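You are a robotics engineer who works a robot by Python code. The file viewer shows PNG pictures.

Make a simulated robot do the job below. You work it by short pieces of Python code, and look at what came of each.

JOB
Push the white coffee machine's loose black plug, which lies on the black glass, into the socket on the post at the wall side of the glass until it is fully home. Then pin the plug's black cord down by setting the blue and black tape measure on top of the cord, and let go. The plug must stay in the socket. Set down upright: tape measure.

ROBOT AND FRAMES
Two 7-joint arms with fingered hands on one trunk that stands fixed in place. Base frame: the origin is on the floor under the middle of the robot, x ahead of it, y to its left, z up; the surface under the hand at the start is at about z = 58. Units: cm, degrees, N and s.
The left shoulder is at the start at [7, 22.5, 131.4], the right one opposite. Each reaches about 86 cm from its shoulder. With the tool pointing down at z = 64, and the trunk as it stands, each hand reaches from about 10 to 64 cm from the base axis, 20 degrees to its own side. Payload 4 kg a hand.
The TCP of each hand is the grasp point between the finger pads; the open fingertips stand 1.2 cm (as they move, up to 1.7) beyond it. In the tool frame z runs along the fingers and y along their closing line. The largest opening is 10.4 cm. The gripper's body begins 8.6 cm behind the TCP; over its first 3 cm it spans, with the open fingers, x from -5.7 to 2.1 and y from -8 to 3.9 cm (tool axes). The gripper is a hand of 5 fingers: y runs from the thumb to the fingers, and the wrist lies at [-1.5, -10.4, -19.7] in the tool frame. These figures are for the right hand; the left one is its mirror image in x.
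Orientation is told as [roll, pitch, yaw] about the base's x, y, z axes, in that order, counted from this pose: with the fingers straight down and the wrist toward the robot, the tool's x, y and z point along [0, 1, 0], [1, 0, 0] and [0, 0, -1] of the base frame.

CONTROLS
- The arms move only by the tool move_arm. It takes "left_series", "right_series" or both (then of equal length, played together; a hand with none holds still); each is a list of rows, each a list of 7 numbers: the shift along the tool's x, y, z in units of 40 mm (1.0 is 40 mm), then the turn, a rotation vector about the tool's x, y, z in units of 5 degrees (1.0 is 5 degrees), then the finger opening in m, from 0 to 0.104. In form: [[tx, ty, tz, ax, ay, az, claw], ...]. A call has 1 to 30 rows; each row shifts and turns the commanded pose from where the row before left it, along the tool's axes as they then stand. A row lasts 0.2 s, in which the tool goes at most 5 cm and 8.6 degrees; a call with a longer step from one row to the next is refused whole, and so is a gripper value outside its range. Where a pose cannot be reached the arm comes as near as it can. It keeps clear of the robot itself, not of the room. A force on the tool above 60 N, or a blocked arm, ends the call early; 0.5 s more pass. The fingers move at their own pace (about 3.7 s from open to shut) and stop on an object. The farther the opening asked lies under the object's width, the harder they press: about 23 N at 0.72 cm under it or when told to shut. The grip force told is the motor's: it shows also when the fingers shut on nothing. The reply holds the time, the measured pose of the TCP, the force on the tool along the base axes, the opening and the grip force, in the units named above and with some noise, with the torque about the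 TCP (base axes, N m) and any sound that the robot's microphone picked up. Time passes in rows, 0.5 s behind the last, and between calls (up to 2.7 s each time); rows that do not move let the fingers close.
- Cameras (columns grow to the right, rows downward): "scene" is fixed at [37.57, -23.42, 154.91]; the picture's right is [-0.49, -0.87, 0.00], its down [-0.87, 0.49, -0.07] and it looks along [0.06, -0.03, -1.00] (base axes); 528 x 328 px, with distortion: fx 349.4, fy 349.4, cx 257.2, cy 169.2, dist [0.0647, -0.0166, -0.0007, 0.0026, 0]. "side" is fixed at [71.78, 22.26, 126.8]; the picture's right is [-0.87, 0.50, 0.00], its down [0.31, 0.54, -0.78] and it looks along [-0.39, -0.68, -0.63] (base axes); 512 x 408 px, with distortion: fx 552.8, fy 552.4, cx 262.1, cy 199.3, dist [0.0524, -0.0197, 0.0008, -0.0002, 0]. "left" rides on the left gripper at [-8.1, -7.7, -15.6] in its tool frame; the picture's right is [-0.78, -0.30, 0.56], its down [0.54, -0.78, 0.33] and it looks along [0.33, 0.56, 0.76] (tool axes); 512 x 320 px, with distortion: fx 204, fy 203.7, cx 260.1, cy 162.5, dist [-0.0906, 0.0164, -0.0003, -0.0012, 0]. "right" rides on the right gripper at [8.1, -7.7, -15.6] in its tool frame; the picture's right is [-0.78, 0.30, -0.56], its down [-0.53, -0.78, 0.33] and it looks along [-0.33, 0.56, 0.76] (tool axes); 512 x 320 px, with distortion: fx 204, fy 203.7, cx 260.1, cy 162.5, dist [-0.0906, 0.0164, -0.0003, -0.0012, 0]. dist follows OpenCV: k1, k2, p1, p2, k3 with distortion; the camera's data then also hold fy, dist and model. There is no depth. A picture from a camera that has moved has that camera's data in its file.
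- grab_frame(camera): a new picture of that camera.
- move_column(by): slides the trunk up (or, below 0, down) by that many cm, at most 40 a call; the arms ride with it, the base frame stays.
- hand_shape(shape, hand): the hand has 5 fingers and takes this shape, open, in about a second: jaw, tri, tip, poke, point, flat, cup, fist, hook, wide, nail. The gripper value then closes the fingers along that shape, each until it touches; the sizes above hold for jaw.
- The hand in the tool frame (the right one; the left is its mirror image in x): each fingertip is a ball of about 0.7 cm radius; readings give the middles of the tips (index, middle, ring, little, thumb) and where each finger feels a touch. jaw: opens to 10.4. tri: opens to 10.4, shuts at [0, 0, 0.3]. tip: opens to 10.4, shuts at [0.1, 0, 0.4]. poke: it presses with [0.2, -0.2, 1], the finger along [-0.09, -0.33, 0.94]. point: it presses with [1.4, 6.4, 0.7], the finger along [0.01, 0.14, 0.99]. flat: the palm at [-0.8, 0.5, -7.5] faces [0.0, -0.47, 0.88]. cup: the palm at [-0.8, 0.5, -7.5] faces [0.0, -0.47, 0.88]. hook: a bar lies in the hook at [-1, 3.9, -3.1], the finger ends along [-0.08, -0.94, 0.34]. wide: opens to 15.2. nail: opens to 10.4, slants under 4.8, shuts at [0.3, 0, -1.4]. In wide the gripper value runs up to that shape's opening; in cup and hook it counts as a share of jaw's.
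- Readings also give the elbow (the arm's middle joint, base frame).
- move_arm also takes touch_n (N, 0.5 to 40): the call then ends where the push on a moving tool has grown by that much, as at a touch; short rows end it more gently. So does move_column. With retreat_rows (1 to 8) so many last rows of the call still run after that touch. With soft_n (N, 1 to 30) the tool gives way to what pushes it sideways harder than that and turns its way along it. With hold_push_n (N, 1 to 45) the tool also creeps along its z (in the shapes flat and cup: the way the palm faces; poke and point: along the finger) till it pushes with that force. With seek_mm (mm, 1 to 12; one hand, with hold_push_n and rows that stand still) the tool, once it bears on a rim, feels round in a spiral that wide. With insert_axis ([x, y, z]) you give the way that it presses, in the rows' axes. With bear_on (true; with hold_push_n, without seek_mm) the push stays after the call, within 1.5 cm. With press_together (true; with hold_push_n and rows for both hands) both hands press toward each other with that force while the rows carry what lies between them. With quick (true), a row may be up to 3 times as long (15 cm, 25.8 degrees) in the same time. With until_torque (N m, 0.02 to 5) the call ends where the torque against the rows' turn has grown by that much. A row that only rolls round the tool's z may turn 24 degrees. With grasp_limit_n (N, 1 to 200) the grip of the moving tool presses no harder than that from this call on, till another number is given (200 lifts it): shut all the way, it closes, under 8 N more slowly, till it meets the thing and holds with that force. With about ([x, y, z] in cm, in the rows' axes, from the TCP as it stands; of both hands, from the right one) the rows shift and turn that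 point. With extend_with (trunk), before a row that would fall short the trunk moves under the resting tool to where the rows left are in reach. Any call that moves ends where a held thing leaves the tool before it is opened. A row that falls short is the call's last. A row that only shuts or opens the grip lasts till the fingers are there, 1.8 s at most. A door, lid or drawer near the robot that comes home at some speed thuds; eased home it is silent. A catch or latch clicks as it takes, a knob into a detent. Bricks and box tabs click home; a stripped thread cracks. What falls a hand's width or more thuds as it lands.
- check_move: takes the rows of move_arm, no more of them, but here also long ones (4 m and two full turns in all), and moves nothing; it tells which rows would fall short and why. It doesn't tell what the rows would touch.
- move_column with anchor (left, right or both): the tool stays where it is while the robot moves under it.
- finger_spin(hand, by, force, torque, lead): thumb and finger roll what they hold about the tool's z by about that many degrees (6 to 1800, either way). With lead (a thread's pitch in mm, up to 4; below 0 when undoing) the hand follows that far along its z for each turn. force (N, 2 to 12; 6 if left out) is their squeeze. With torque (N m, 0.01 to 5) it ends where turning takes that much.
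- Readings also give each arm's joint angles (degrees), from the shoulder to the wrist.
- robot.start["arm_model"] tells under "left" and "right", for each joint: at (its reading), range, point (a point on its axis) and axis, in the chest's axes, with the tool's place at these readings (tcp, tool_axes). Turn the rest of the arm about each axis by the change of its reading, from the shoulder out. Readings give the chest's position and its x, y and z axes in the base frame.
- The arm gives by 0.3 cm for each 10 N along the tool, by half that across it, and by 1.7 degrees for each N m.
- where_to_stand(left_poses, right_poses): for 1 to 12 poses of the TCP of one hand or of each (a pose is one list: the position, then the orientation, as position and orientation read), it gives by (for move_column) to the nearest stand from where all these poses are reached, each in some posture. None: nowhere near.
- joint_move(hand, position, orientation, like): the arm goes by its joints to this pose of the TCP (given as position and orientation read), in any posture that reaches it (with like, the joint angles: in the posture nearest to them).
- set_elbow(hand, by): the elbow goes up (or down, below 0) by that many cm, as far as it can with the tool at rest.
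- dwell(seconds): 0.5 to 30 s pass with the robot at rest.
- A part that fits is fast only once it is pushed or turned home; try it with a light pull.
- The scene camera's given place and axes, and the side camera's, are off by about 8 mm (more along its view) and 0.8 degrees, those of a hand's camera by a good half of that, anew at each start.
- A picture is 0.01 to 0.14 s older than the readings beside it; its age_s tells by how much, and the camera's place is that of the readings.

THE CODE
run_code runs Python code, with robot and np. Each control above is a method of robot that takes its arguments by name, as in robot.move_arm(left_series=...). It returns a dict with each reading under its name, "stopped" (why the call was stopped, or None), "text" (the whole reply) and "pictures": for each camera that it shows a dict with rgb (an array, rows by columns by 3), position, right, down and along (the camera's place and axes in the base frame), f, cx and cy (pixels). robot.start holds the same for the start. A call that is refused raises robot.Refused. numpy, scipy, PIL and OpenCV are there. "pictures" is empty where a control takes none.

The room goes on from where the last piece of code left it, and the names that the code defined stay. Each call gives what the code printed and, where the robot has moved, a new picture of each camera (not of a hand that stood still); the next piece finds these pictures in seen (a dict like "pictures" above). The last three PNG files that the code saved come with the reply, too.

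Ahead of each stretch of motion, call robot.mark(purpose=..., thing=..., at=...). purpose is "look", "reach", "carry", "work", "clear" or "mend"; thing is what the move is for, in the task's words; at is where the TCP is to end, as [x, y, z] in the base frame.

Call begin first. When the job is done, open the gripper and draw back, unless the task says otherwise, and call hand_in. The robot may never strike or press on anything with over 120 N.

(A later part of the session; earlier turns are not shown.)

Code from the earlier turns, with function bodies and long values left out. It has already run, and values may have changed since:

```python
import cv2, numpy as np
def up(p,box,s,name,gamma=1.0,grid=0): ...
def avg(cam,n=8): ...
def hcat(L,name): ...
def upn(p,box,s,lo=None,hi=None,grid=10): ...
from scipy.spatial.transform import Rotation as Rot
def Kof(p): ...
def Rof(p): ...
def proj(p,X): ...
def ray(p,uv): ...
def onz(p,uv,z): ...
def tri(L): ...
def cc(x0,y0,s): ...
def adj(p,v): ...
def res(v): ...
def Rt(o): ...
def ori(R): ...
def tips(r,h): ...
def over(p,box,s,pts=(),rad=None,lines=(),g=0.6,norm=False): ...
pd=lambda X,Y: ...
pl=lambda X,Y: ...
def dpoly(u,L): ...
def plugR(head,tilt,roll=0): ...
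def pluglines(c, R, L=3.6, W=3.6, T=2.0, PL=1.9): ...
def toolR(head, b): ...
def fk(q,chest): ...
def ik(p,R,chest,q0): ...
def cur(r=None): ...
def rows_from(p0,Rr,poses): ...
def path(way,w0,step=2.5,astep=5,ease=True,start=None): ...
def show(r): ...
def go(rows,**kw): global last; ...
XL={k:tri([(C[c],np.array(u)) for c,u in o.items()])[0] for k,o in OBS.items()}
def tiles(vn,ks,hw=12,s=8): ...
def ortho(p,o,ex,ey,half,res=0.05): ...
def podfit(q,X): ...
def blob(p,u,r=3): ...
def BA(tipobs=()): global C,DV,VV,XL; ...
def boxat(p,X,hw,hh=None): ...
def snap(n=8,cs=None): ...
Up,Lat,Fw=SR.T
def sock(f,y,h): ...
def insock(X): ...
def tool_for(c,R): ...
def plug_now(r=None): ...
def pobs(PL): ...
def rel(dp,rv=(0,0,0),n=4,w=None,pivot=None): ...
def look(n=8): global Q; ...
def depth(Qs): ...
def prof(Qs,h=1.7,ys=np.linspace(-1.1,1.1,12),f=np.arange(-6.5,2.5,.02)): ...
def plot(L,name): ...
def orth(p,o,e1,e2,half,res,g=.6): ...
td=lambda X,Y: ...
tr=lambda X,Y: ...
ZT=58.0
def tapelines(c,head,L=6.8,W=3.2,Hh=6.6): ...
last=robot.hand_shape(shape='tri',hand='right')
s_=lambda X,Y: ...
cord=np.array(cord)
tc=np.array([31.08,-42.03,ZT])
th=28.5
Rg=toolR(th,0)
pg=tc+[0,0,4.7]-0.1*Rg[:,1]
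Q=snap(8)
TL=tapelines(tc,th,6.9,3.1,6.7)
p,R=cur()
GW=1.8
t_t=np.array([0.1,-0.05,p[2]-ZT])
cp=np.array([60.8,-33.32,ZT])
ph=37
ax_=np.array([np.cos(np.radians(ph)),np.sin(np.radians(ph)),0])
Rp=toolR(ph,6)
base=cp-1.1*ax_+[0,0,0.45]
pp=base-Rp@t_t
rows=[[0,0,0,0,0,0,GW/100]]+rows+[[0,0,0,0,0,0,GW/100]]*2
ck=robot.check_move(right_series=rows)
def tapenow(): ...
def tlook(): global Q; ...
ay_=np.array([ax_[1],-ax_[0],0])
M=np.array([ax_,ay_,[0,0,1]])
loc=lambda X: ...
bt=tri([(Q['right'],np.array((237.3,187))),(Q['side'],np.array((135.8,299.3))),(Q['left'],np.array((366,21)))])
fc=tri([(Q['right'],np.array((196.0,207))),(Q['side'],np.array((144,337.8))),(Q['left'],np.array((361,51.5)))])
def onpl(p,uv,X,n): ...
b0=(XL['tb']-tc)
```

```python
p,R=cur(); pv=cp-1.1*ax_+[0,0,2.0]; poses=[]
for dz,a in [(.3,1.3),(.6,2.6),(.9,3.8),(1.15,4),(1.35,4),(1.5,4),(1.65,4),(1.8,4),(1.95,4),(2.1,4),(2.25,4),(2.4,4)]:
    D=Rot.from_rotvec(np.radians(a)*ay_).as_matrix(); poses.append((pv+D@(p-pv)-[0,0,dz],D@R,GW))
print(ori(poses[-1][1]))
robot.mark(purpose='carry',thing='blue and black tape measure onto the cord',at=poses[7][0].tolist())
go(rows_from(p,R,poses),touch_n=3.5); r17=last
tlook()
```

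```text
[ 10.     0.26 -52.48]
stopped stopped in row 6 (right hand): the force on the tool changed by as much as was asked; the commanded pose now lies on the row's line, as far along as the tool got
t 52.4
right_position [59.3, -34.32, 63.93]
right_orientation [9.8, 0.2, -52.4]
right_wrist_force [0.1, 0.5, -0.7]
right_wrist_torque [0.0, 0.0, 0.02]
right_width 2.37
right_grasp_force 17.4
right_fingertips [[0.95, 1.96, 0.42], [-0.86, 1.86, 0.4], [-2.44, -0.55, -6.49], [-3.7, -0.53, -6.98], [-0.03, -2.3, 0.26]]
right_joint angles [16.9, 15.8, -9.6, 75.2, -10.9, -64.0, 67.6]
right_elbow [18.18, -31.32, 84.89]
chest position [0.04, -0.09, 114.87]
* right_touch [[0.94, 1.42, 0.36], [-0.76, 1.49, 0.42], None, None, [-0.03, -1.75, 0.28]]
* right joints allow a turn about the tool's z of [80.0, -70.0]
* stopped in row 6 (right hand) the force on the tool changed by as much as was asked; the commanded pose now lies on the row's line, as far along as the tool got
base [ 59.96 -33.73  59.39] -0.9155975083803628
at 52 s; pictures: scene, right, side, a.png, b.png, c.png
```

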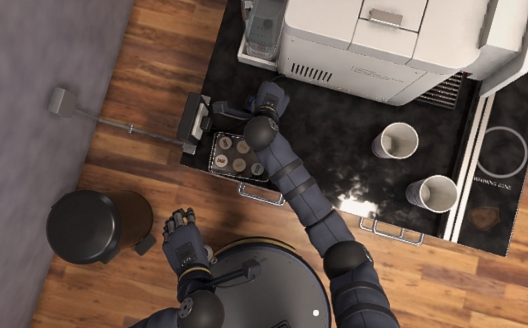

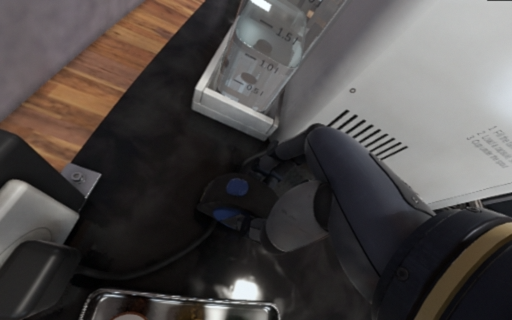

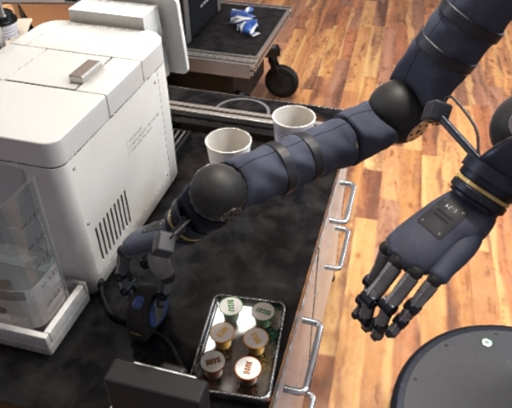

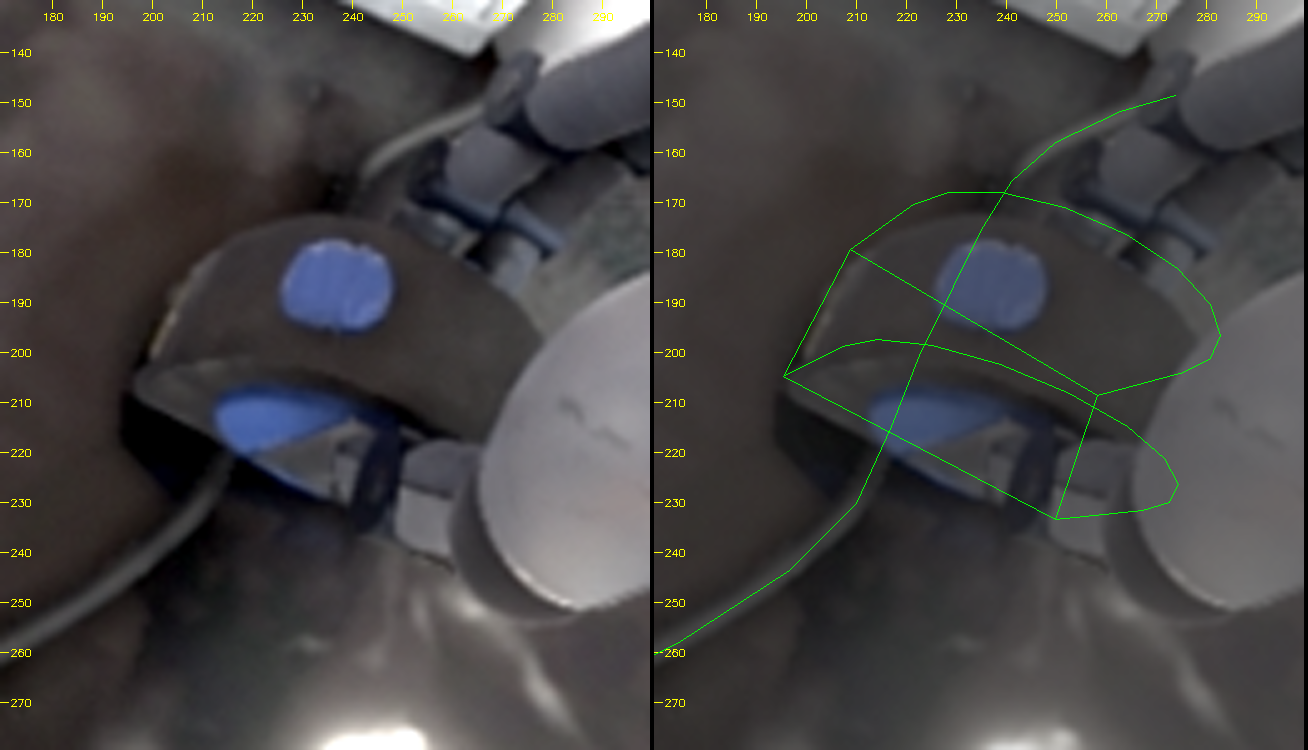

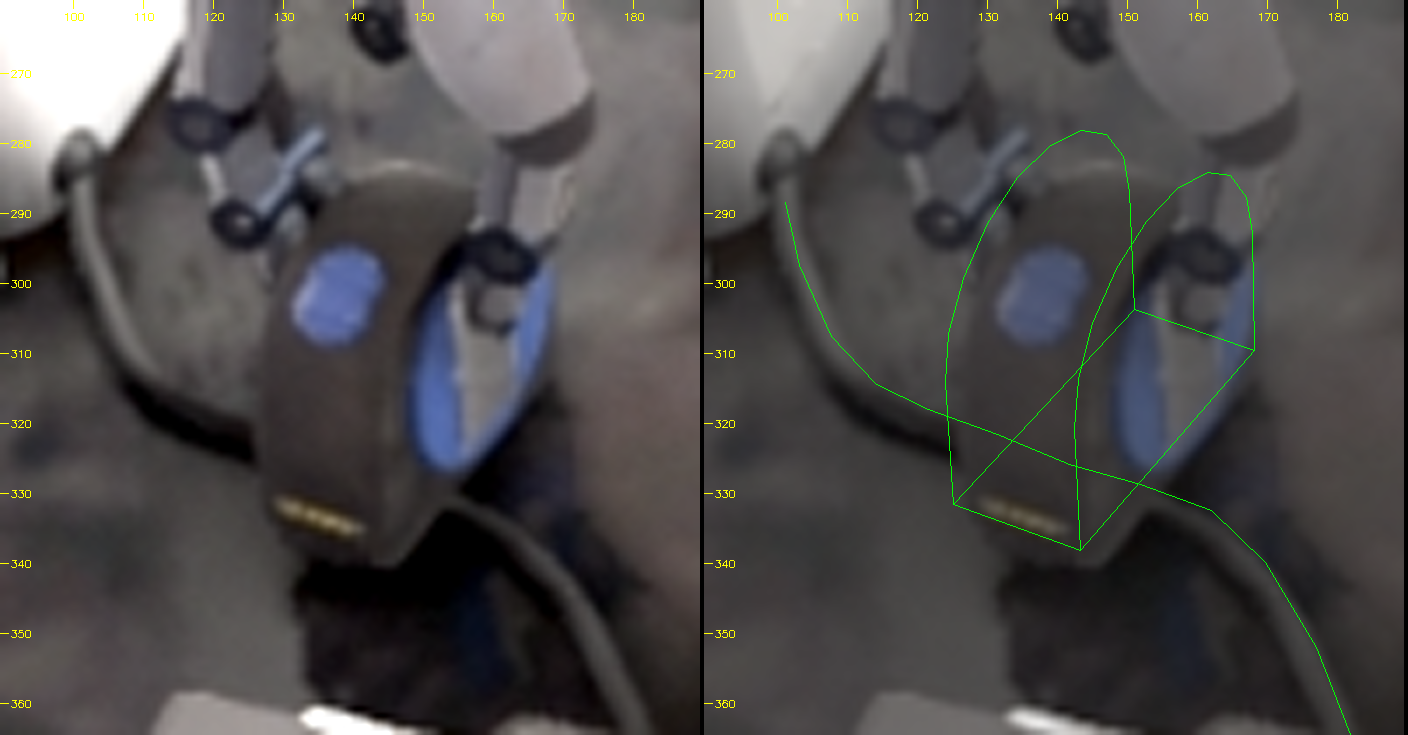

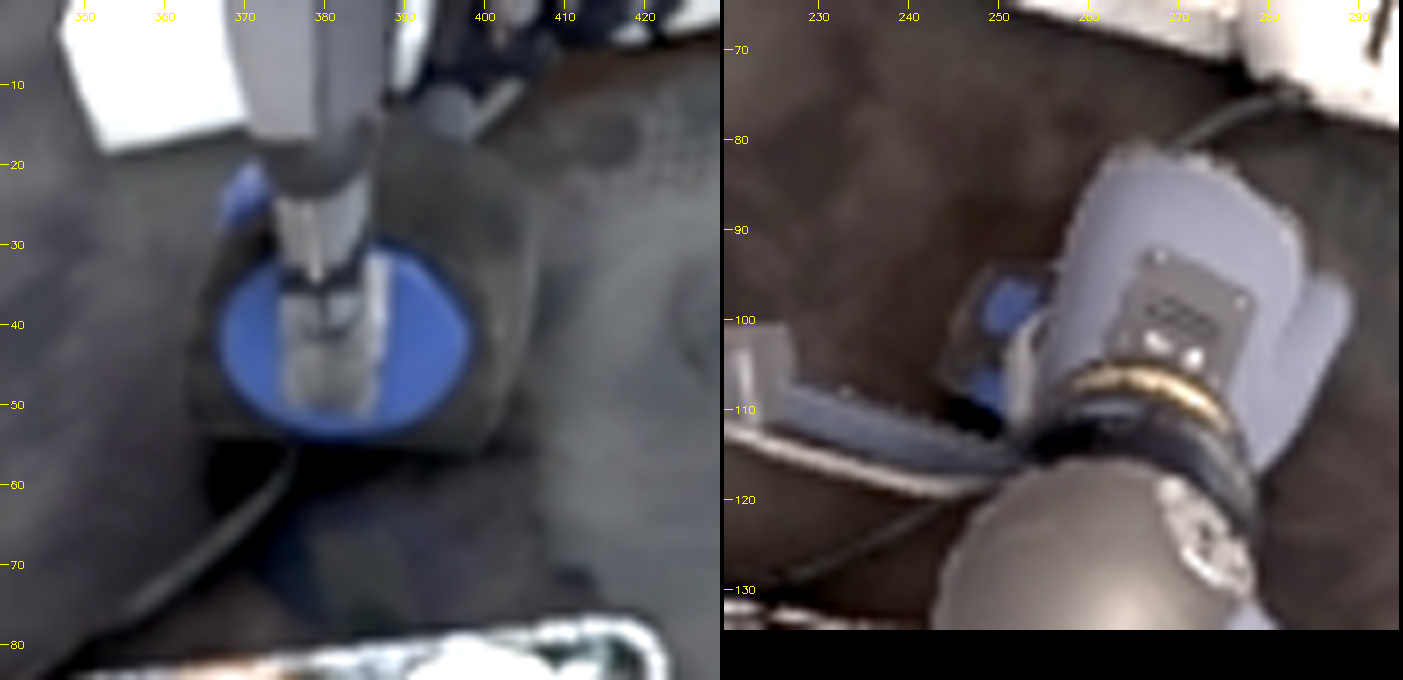

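```python
go(rel([0,0,-0.12],n=1)+[[0,0,0,0,0,0,GW/100]]*3)
Fm=last.get('right_mean force'); print(Fm)
if Fm[2]>-0.6:
    robot.mark(purpose='clear',thing='blue and black tape measure',at=last['right_position'])
    go([[0,0,0,0,0,0,w/100] for w in (3.4,5.6)]); GW=5.6
r18=last
tlook()
```

```text
stopped None
t 53.3
right_position [59.26, -34.28, 63.91]
right_orientation [9.8, 0.1, -52.4]
right_wrist_force [1.3, -0.3, -0.5]
right_wrist_torque [-0.02, 0.03, -0.01]
right_width 2.37
right_grasp_force 17.6
right_fingertips [[0.95, 1.96, 0.42], [-0.86, 1.86, 0.4], [-2.44, -0.55, -6.49], [-3.7, -0.53, -6.98], [-0.03, -2.3, 0.26]]
right_joint angles [16.7, 15.8, -9.6, 75.4, -11.0, -64.0, 67.6]
right_elbow [18.12, -31.1, 85.14]
chest position [0.05, -0.1, 114.88]
* left_mean force [-0.02, -0.13, 0.06]
* right_mean force [0.7, -0.19, -0.84]
* right_touch [[0.89, 1.51, 0.43], [-0.78, 1.53, 0.4], None, None, [-0.01, -1.64, 0.3]]
* right joints allow a turn about the tool's z of [80.0, -60.0]
[0.7, -0.19, -0.84]
base [ 59.93 -33.69  59.37] -0.9233874353584948
at 53 s; pictures: scene, side, a.png, b.png, c.png
```

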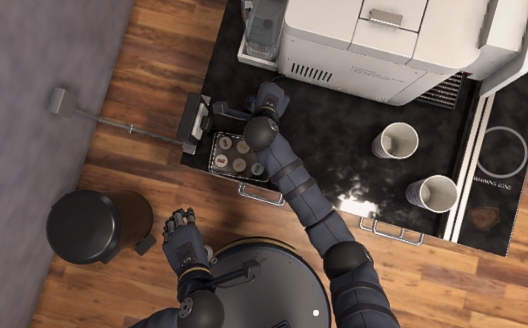

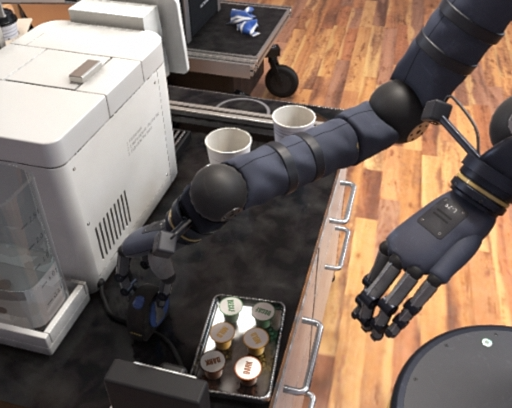

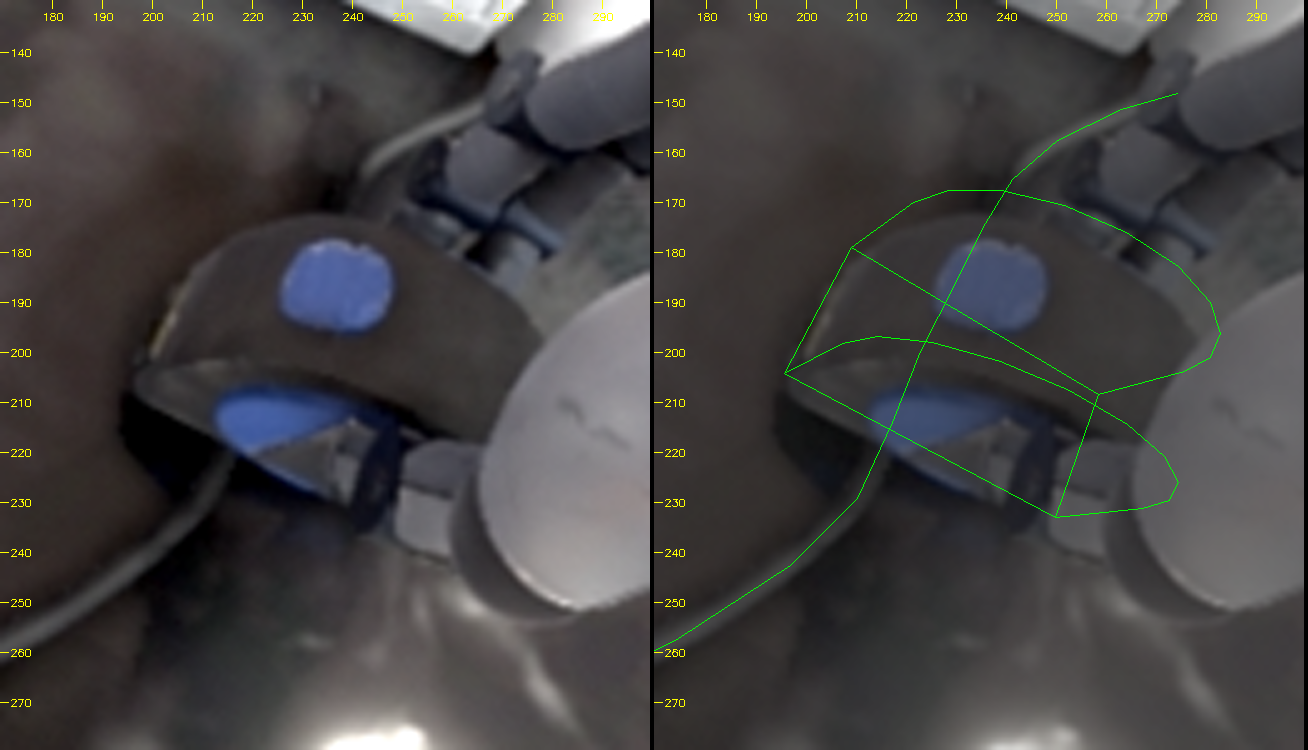

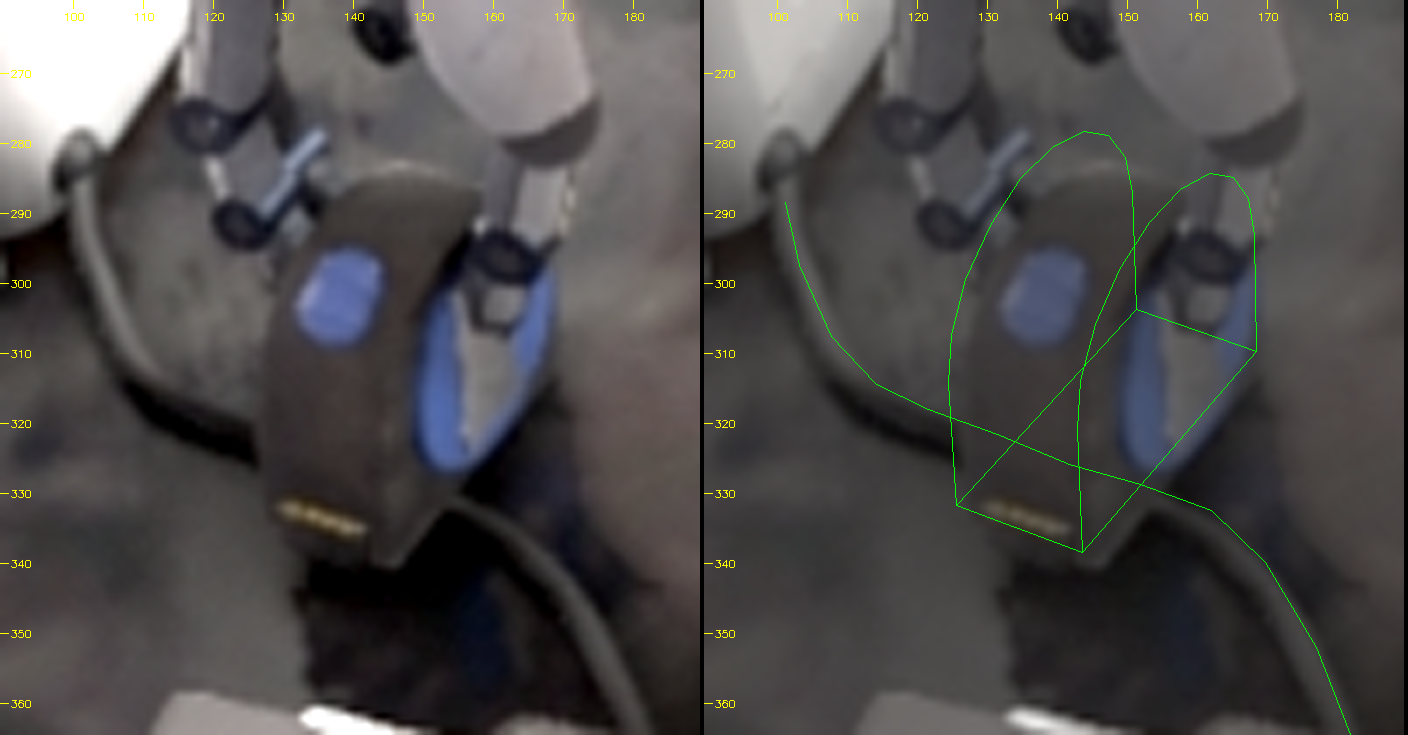

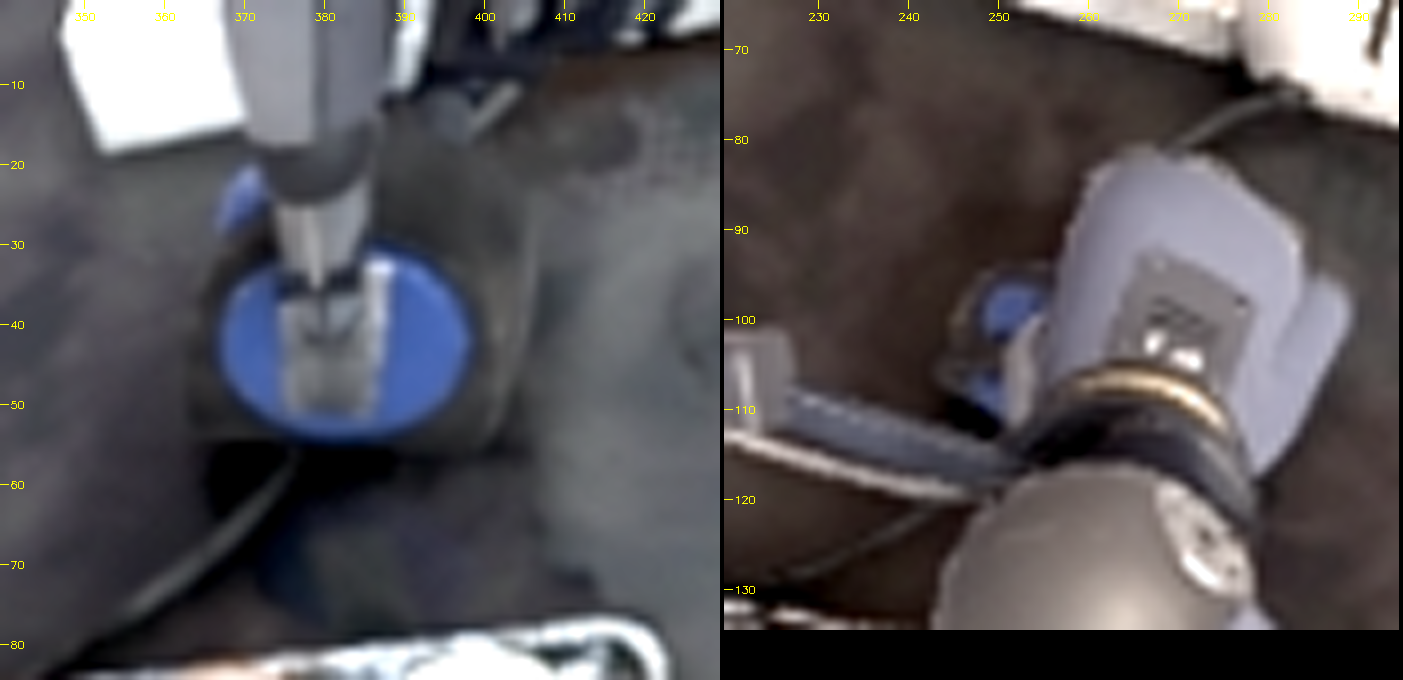

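```python
go(rel([0,0,-0.22],n=2)+[[0,0,0,0,0,0,GW/100]]*2)
Fm=last.get('right_mean force'); print(Fm)
if Fm[2]>-0.6:
    robot.mark(purpose='clear',thing='blue and black tape measure',at=last['right_position'])
    go([[0,0,0,0,0,0,w/100] for w in (3.4,5.8)]); GW=5.8
r19=last
tlook()
```

```text
stopped None
t 54.2
right_position [59.21, -34.33, 63.73]
right_orientation [9.9, 0.1, -52.4]
right_wrist_force [0.6, 1.3, 3.4]
right_wrist_torque [-0.03, 0.0, 0.02]
right_width 2.34
right_grasp_force 18.0
right_fingertips [[0.95, 1.96, 0.42], [-0.86, 1.86, 0.4], [-2.44, -0.55, -6.49], [-3.7, -0.53, -6.98], [-0.03, -2.3, 0.26]]
right_joint angles [16.8, 15.8, -9.6, 75.1, -11.0, -63.7, 67.6]
right_elbow [18.12, -31.1, 85.14]
chest position [-0.0, -0.06, 114.88]
* left_mean force [-0.03, -0.33, 0.35]
* right_mean force [0.13, 0.78, 3.42]
* right_touch [[0.89, 1.49, 0.33], [-0.77, 1.49, 0.3], None, None, [0.05, -1.73, 0.25]]
* right joints allow a turn about the tool's z of [80.0, -60.0]
[0.13, 0.78, 3.42]
stopped None
t 57.0
right_position [59.23, -34.35, 63.76]
right_orientation [9.9, 0.2, -52.4]
right_wrist_force [0.3, -0.6, 0.0]
right_wrist_torque [-0.02, -0.01, 0.01]
right_width 5.91
right_grasp_force 0.1
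right_fingertips [[0.93, 3.61, 0.42], [-0.87, 3.53, 0.37], [-2.52, -0.7, -5.53], [-3.66, -0.76, -6.29], [0.02, -3.73, 0.3]]
right_joint angles [16.9, 15.7, -9.5, 75.2, -10.9, -63.9, 67.5]
right_elbow [18.12, -31.1, 85.14]
chest position [0.05, -0.09, 114.88]
* left_mean force [-0.01, -0.07, -0.08]
* right_mean force [-0.05, 0.07, 0.0]
* right joints allow a turn about the tool's z of [80.0, -70.0]
base [ 59.9  -33.75  59.23] -0.981642122127763
at 57 s; pictures: scene, right, side, a.png, b.png, c.png
```

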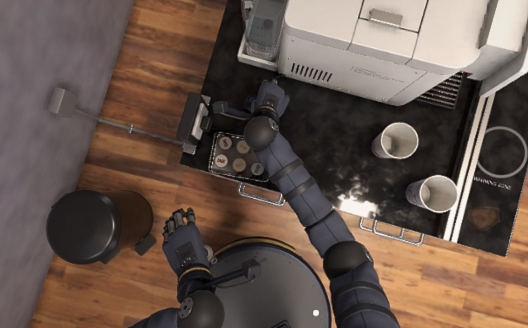

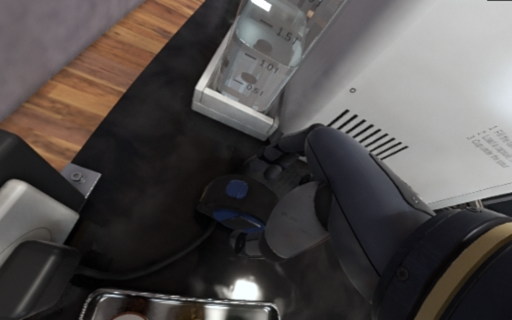

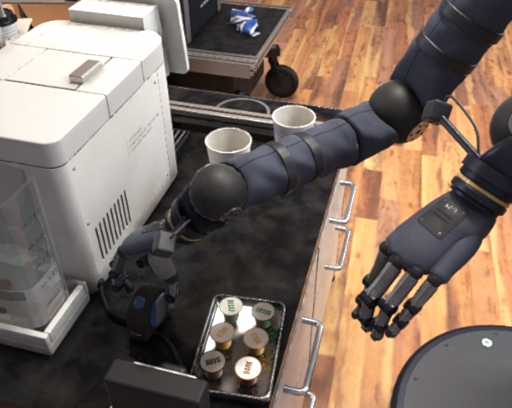

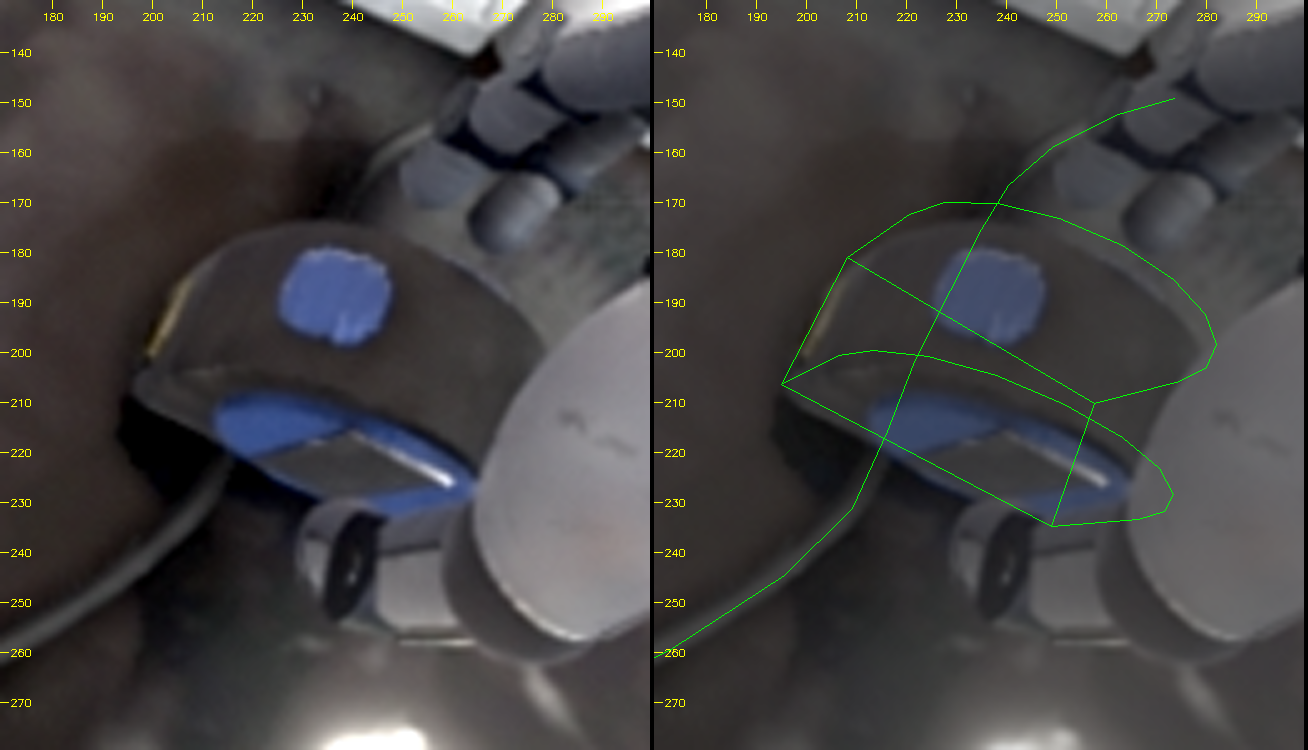

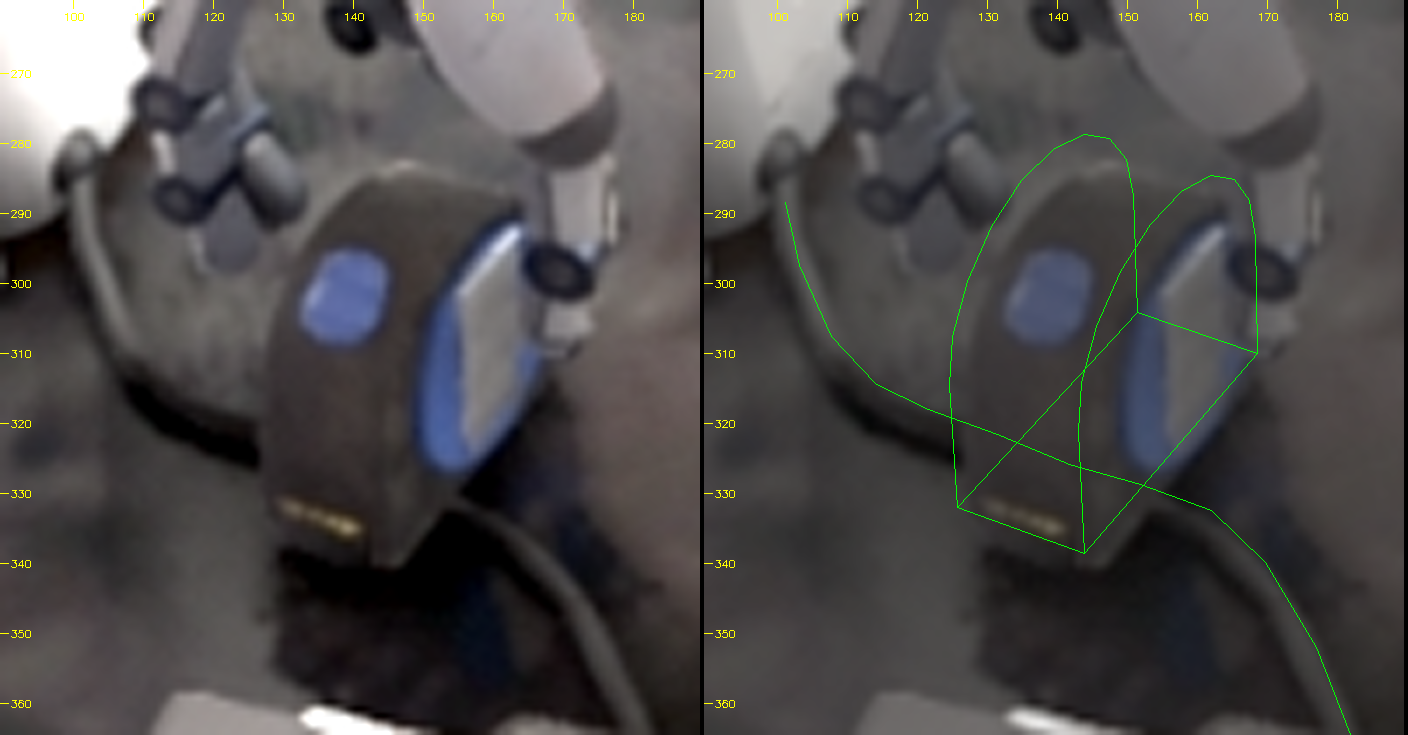

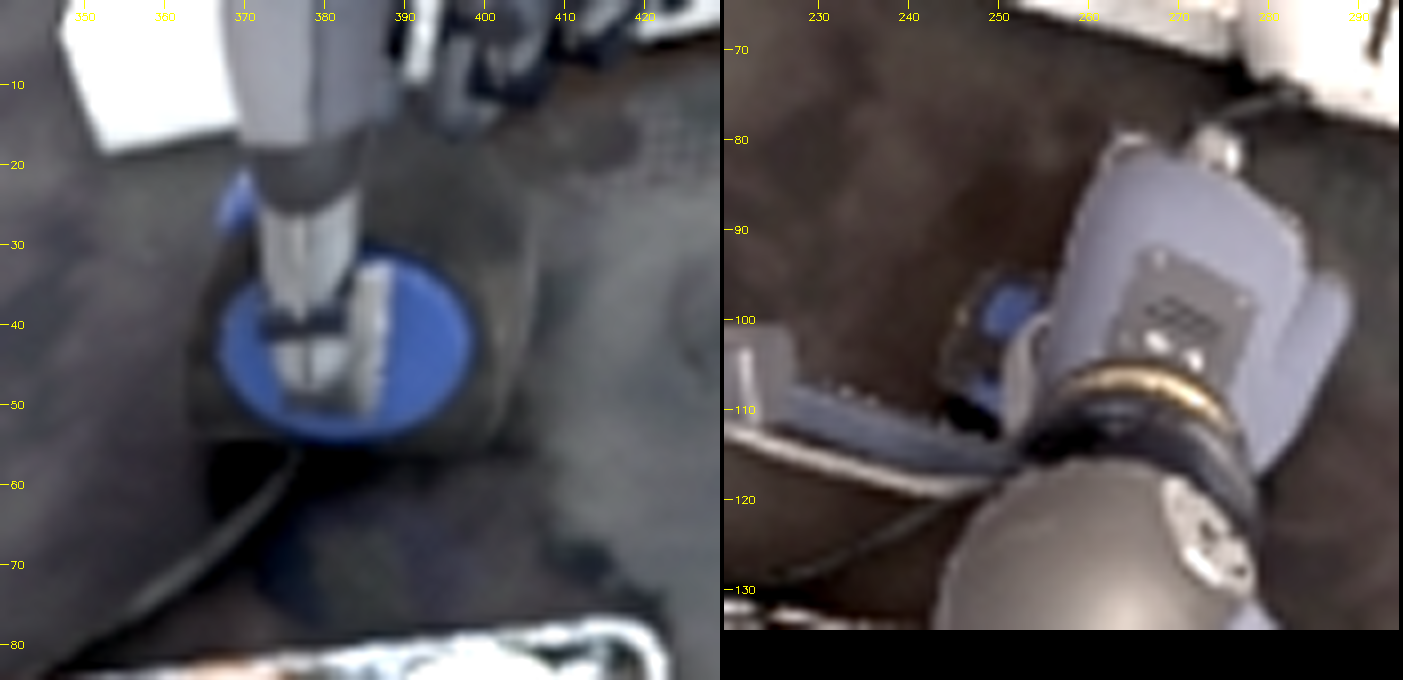

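```python
Q19=Q
p,R=cur(); pe=np.array([44,-39,80.])
robot.mark(purpose='clear',thing='blue and black tape measure',at=pe.tolist())
rows,po=path([(p-4*R[:,2],R,5.8),(p-8*R[:,2]+[-.8,0,0],R,5.8),(pe,toolR(45,10),10.0)],5.8,step=2.0)
ck=robot.check_move(right_series=rows); print(len(rows),ck['text']); assert 'every row' in ck['text']
go(rows+[[0,0,0,0,0,0,.10]]*2)
Q=snap(12)
f,v=prof(Q['scene']); k=(f>-2.5)&(f<-1.3); print('plug back edge',f[k][np.argmax(v[k])])
hcat([up(Q['side'],(80,260,300,408),5,None,.5,10)],'a.png')
hcat([up(Q['left'],(280,0,440,140),5,None,.5,10),up(Q['scene'],(185,65,300,190),6,None,.5,10)],'b.png')
hcat([up(Q['right'],(0,0,260,200),5,None,.5,10)],'c.png')
for k in ['D1','D2','M1','M2','G1','G2']:
    X=XL[k]-0.7*Lat
    for i in range(2): X=onz(Q['scene'],podfit(Q['scene'],X),XL[k][2])
    print(k,X-XL[k])
```

```text
15 every row is in reach
right fingertips at the last pose, as now bent (base frame): [[47.2, -40.8, 79.5], [46.0, -42.0, 79.2], [41.0, -40.8, 84.7], [40.0, -41.7, 85.3], [41.4, -36.3, 79.4]]
stopped None
t 60.5
right_position [43.99, -38.91, 79.84]
right_orientation [9.8, -0.4, -45.5]
right_wrist_force [0.0, 0.1, 0.5]
right_wrist_torque [0.01, -0.03, 0.01]
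right_width 9.63
right_grasp_force 0.1
right_fingertips [[0.97, 5.71, 0.3], [-0.92, 5.69, 0.43], [-2.52, -0.7, -5.53], [-3.53, -0.77, -6.23], [0.03, -5.81, 0.14]]
right_joint angles [-7.8, 29.1, 9.7, 125.5, 8.8, -87.5, 53.4]
right_elbow [4.9, -38.61, 86.07]
chest position [0.06, -0.09, 114.84]
* left_mean force [0.33, -0.04, 0.28]
* right_mean force [-0.33, 0.25, 0.41]
* right joints allow a turn about the tool's z of [70.0, -240.0]
plug back edge -1.9200000000000976
D1 [-0.62  1.07  0.  ]
D2 [-0.78  0.84  0.  ]
M1 [-0.39  0.87 -0.  ]
M2 [-0.61  0.67  0.  ]
G1 [-0.13  0.67 -0.  ]
G2 [-0.4   0.42  0.  ]
at 61 s; pictures: scene, right, side, a.png, b.png, c.png
```

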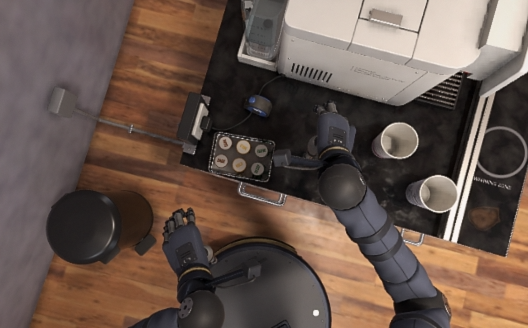

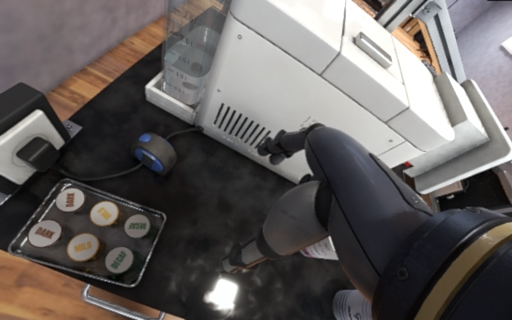

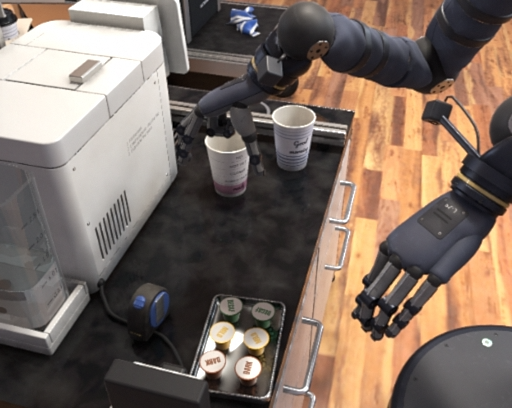

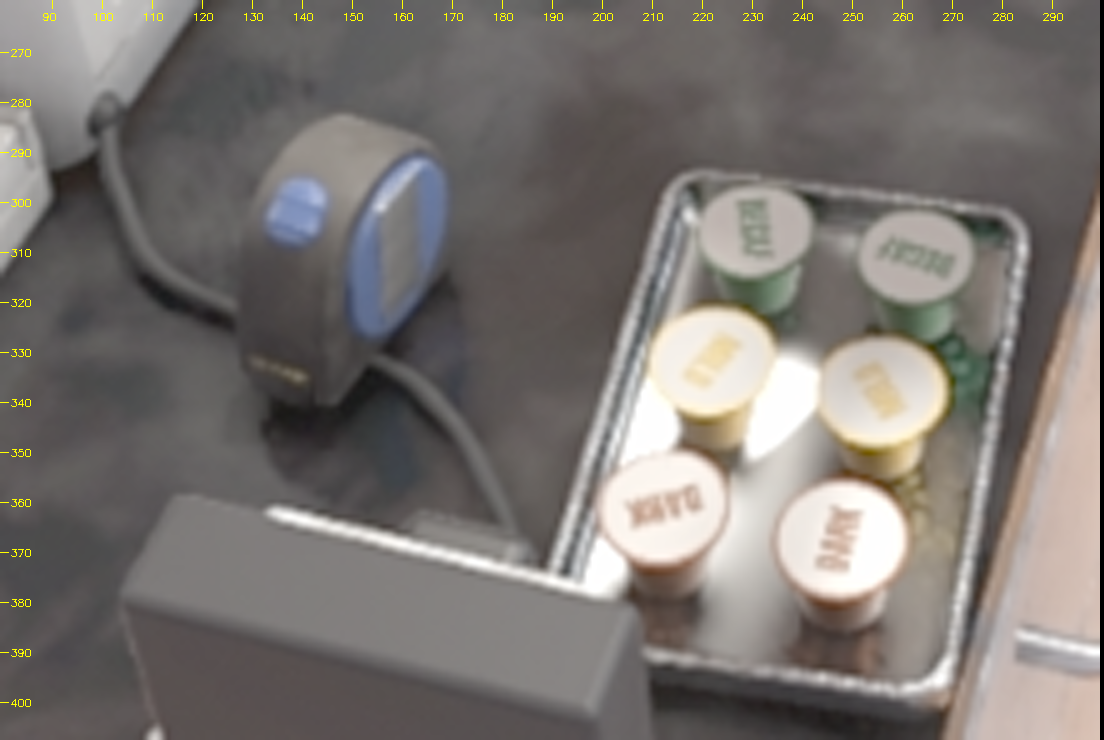

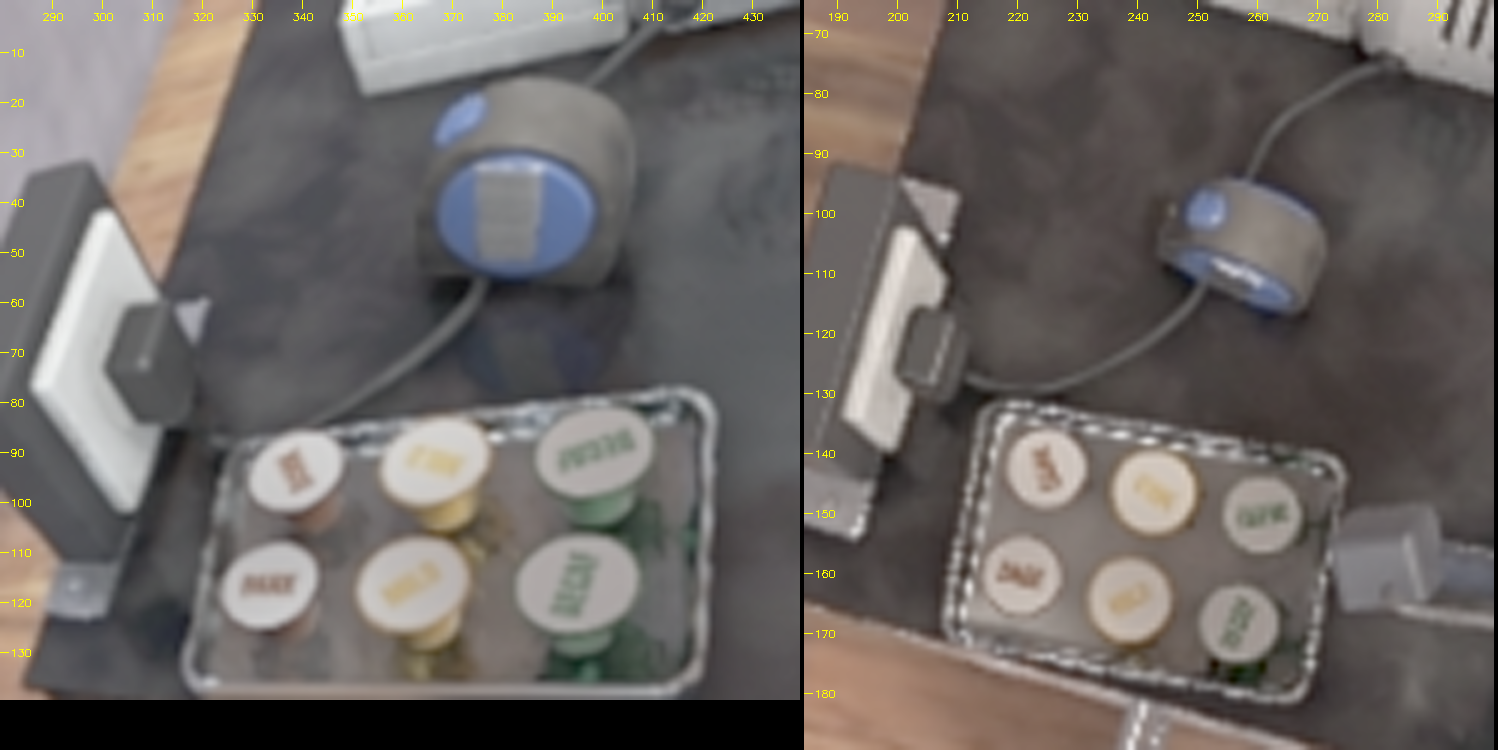

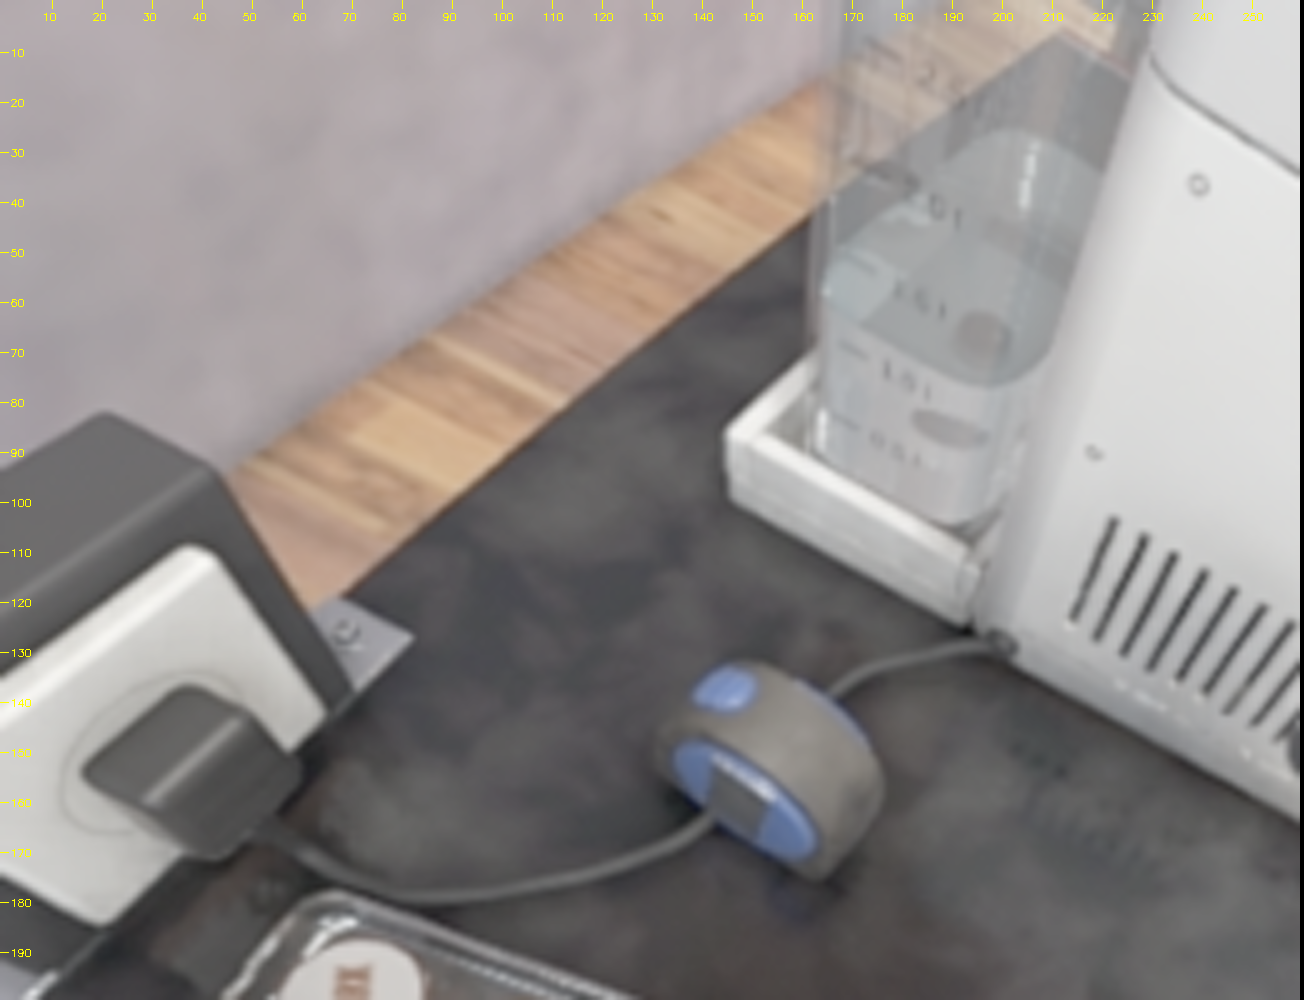

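```python
d_=cc(80,260,5); l_=cc(280,0,5); r_=cc(0,0,5); s_=lambda X,Y:cc(185,65,6)(X-804,Y)
pts={'top front':dict(side=d_(378,205),left=l_(477,165),right=r_(712,755)),'top rear':dict(side=d_(418,160),left=l_(543,170),right=r_(773,795)),
'bot front':dict(side=d_(385,315),left=l_(476,256),right=r_(707,803)),'bot rear':dict(side=d_(420,270),left=l_(535,260),right=r_(760,840)),
'button':dict(side=d_(296,211),left=l_(462,118),right=r_(726,688),scene=s_(1206,208))}
Z={}
for k,o in pts.items():
    X,e=tri([(Q[c],np.array(u)) for c,u in o.items()]); Z[k]=loc(X); print(k,Z[k],e)
v=Z['top front']+Z['top rear']-Z['bot front']-Z['bot rear']; print('lean',np.degrees(np.arctan2(v[:2],v[2])))
v=Z['top front']-Z['top rear']+Z['bot front']-Z['bot rear']; print('slope',np.degrees(np.arctan2(v[2],v[0])))
def bluec(q):
    im=q['rgb'][285:335,125:175]; w=np.clip(im[...,2]/(im[...,0]+5)-1.3,0,.3); Y,X=np.mgrid[285:335,125:175]; return (w*X).sum()/w.sum(),(w*Y).sum()/w.sum()
print(bluec(Q19['side']),bluec(Q['side']))
```

```text
top front [-0.96 -2.35  6.69] [array([0.6, 0.7]), array([ 0.4, -0.6]), array([-0.1, -0.3])]
top rear [-3.13 -2.25  6.3 ] [array([0.2, 0.8]), array([ 0.6, -1.1]), array([-0.3,  0.3])]
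bot front [-0.41 -2.34  2.35] [array([0.5, 0.7]), array([ 0.6, -0.6]), array([-0.3, -0.2])]
bot rear [-2.52 -2.22  1.98] [array([0.6, 0.7]), array([ 0.7, -0.6]), array([-0.3, -0.3])]
button [ 0.26 -0.33  6.88] [array([0.2, 0.3]), array([ 0. , -0.1]), array([-0.2, -0.3]), array([0.2, 0.1])]
lean [-7.67 -0.17]
slope 9.973334630844223
(np.float64(147.31220528600443), np.float64(310.4787617311387)) (np.float64(152.09011414295964), np.float64(307.2828022132489))
at 61 s; pictures: none, as the robot has not moved
```

Request:
hand_in()

```text
Handed in.
```

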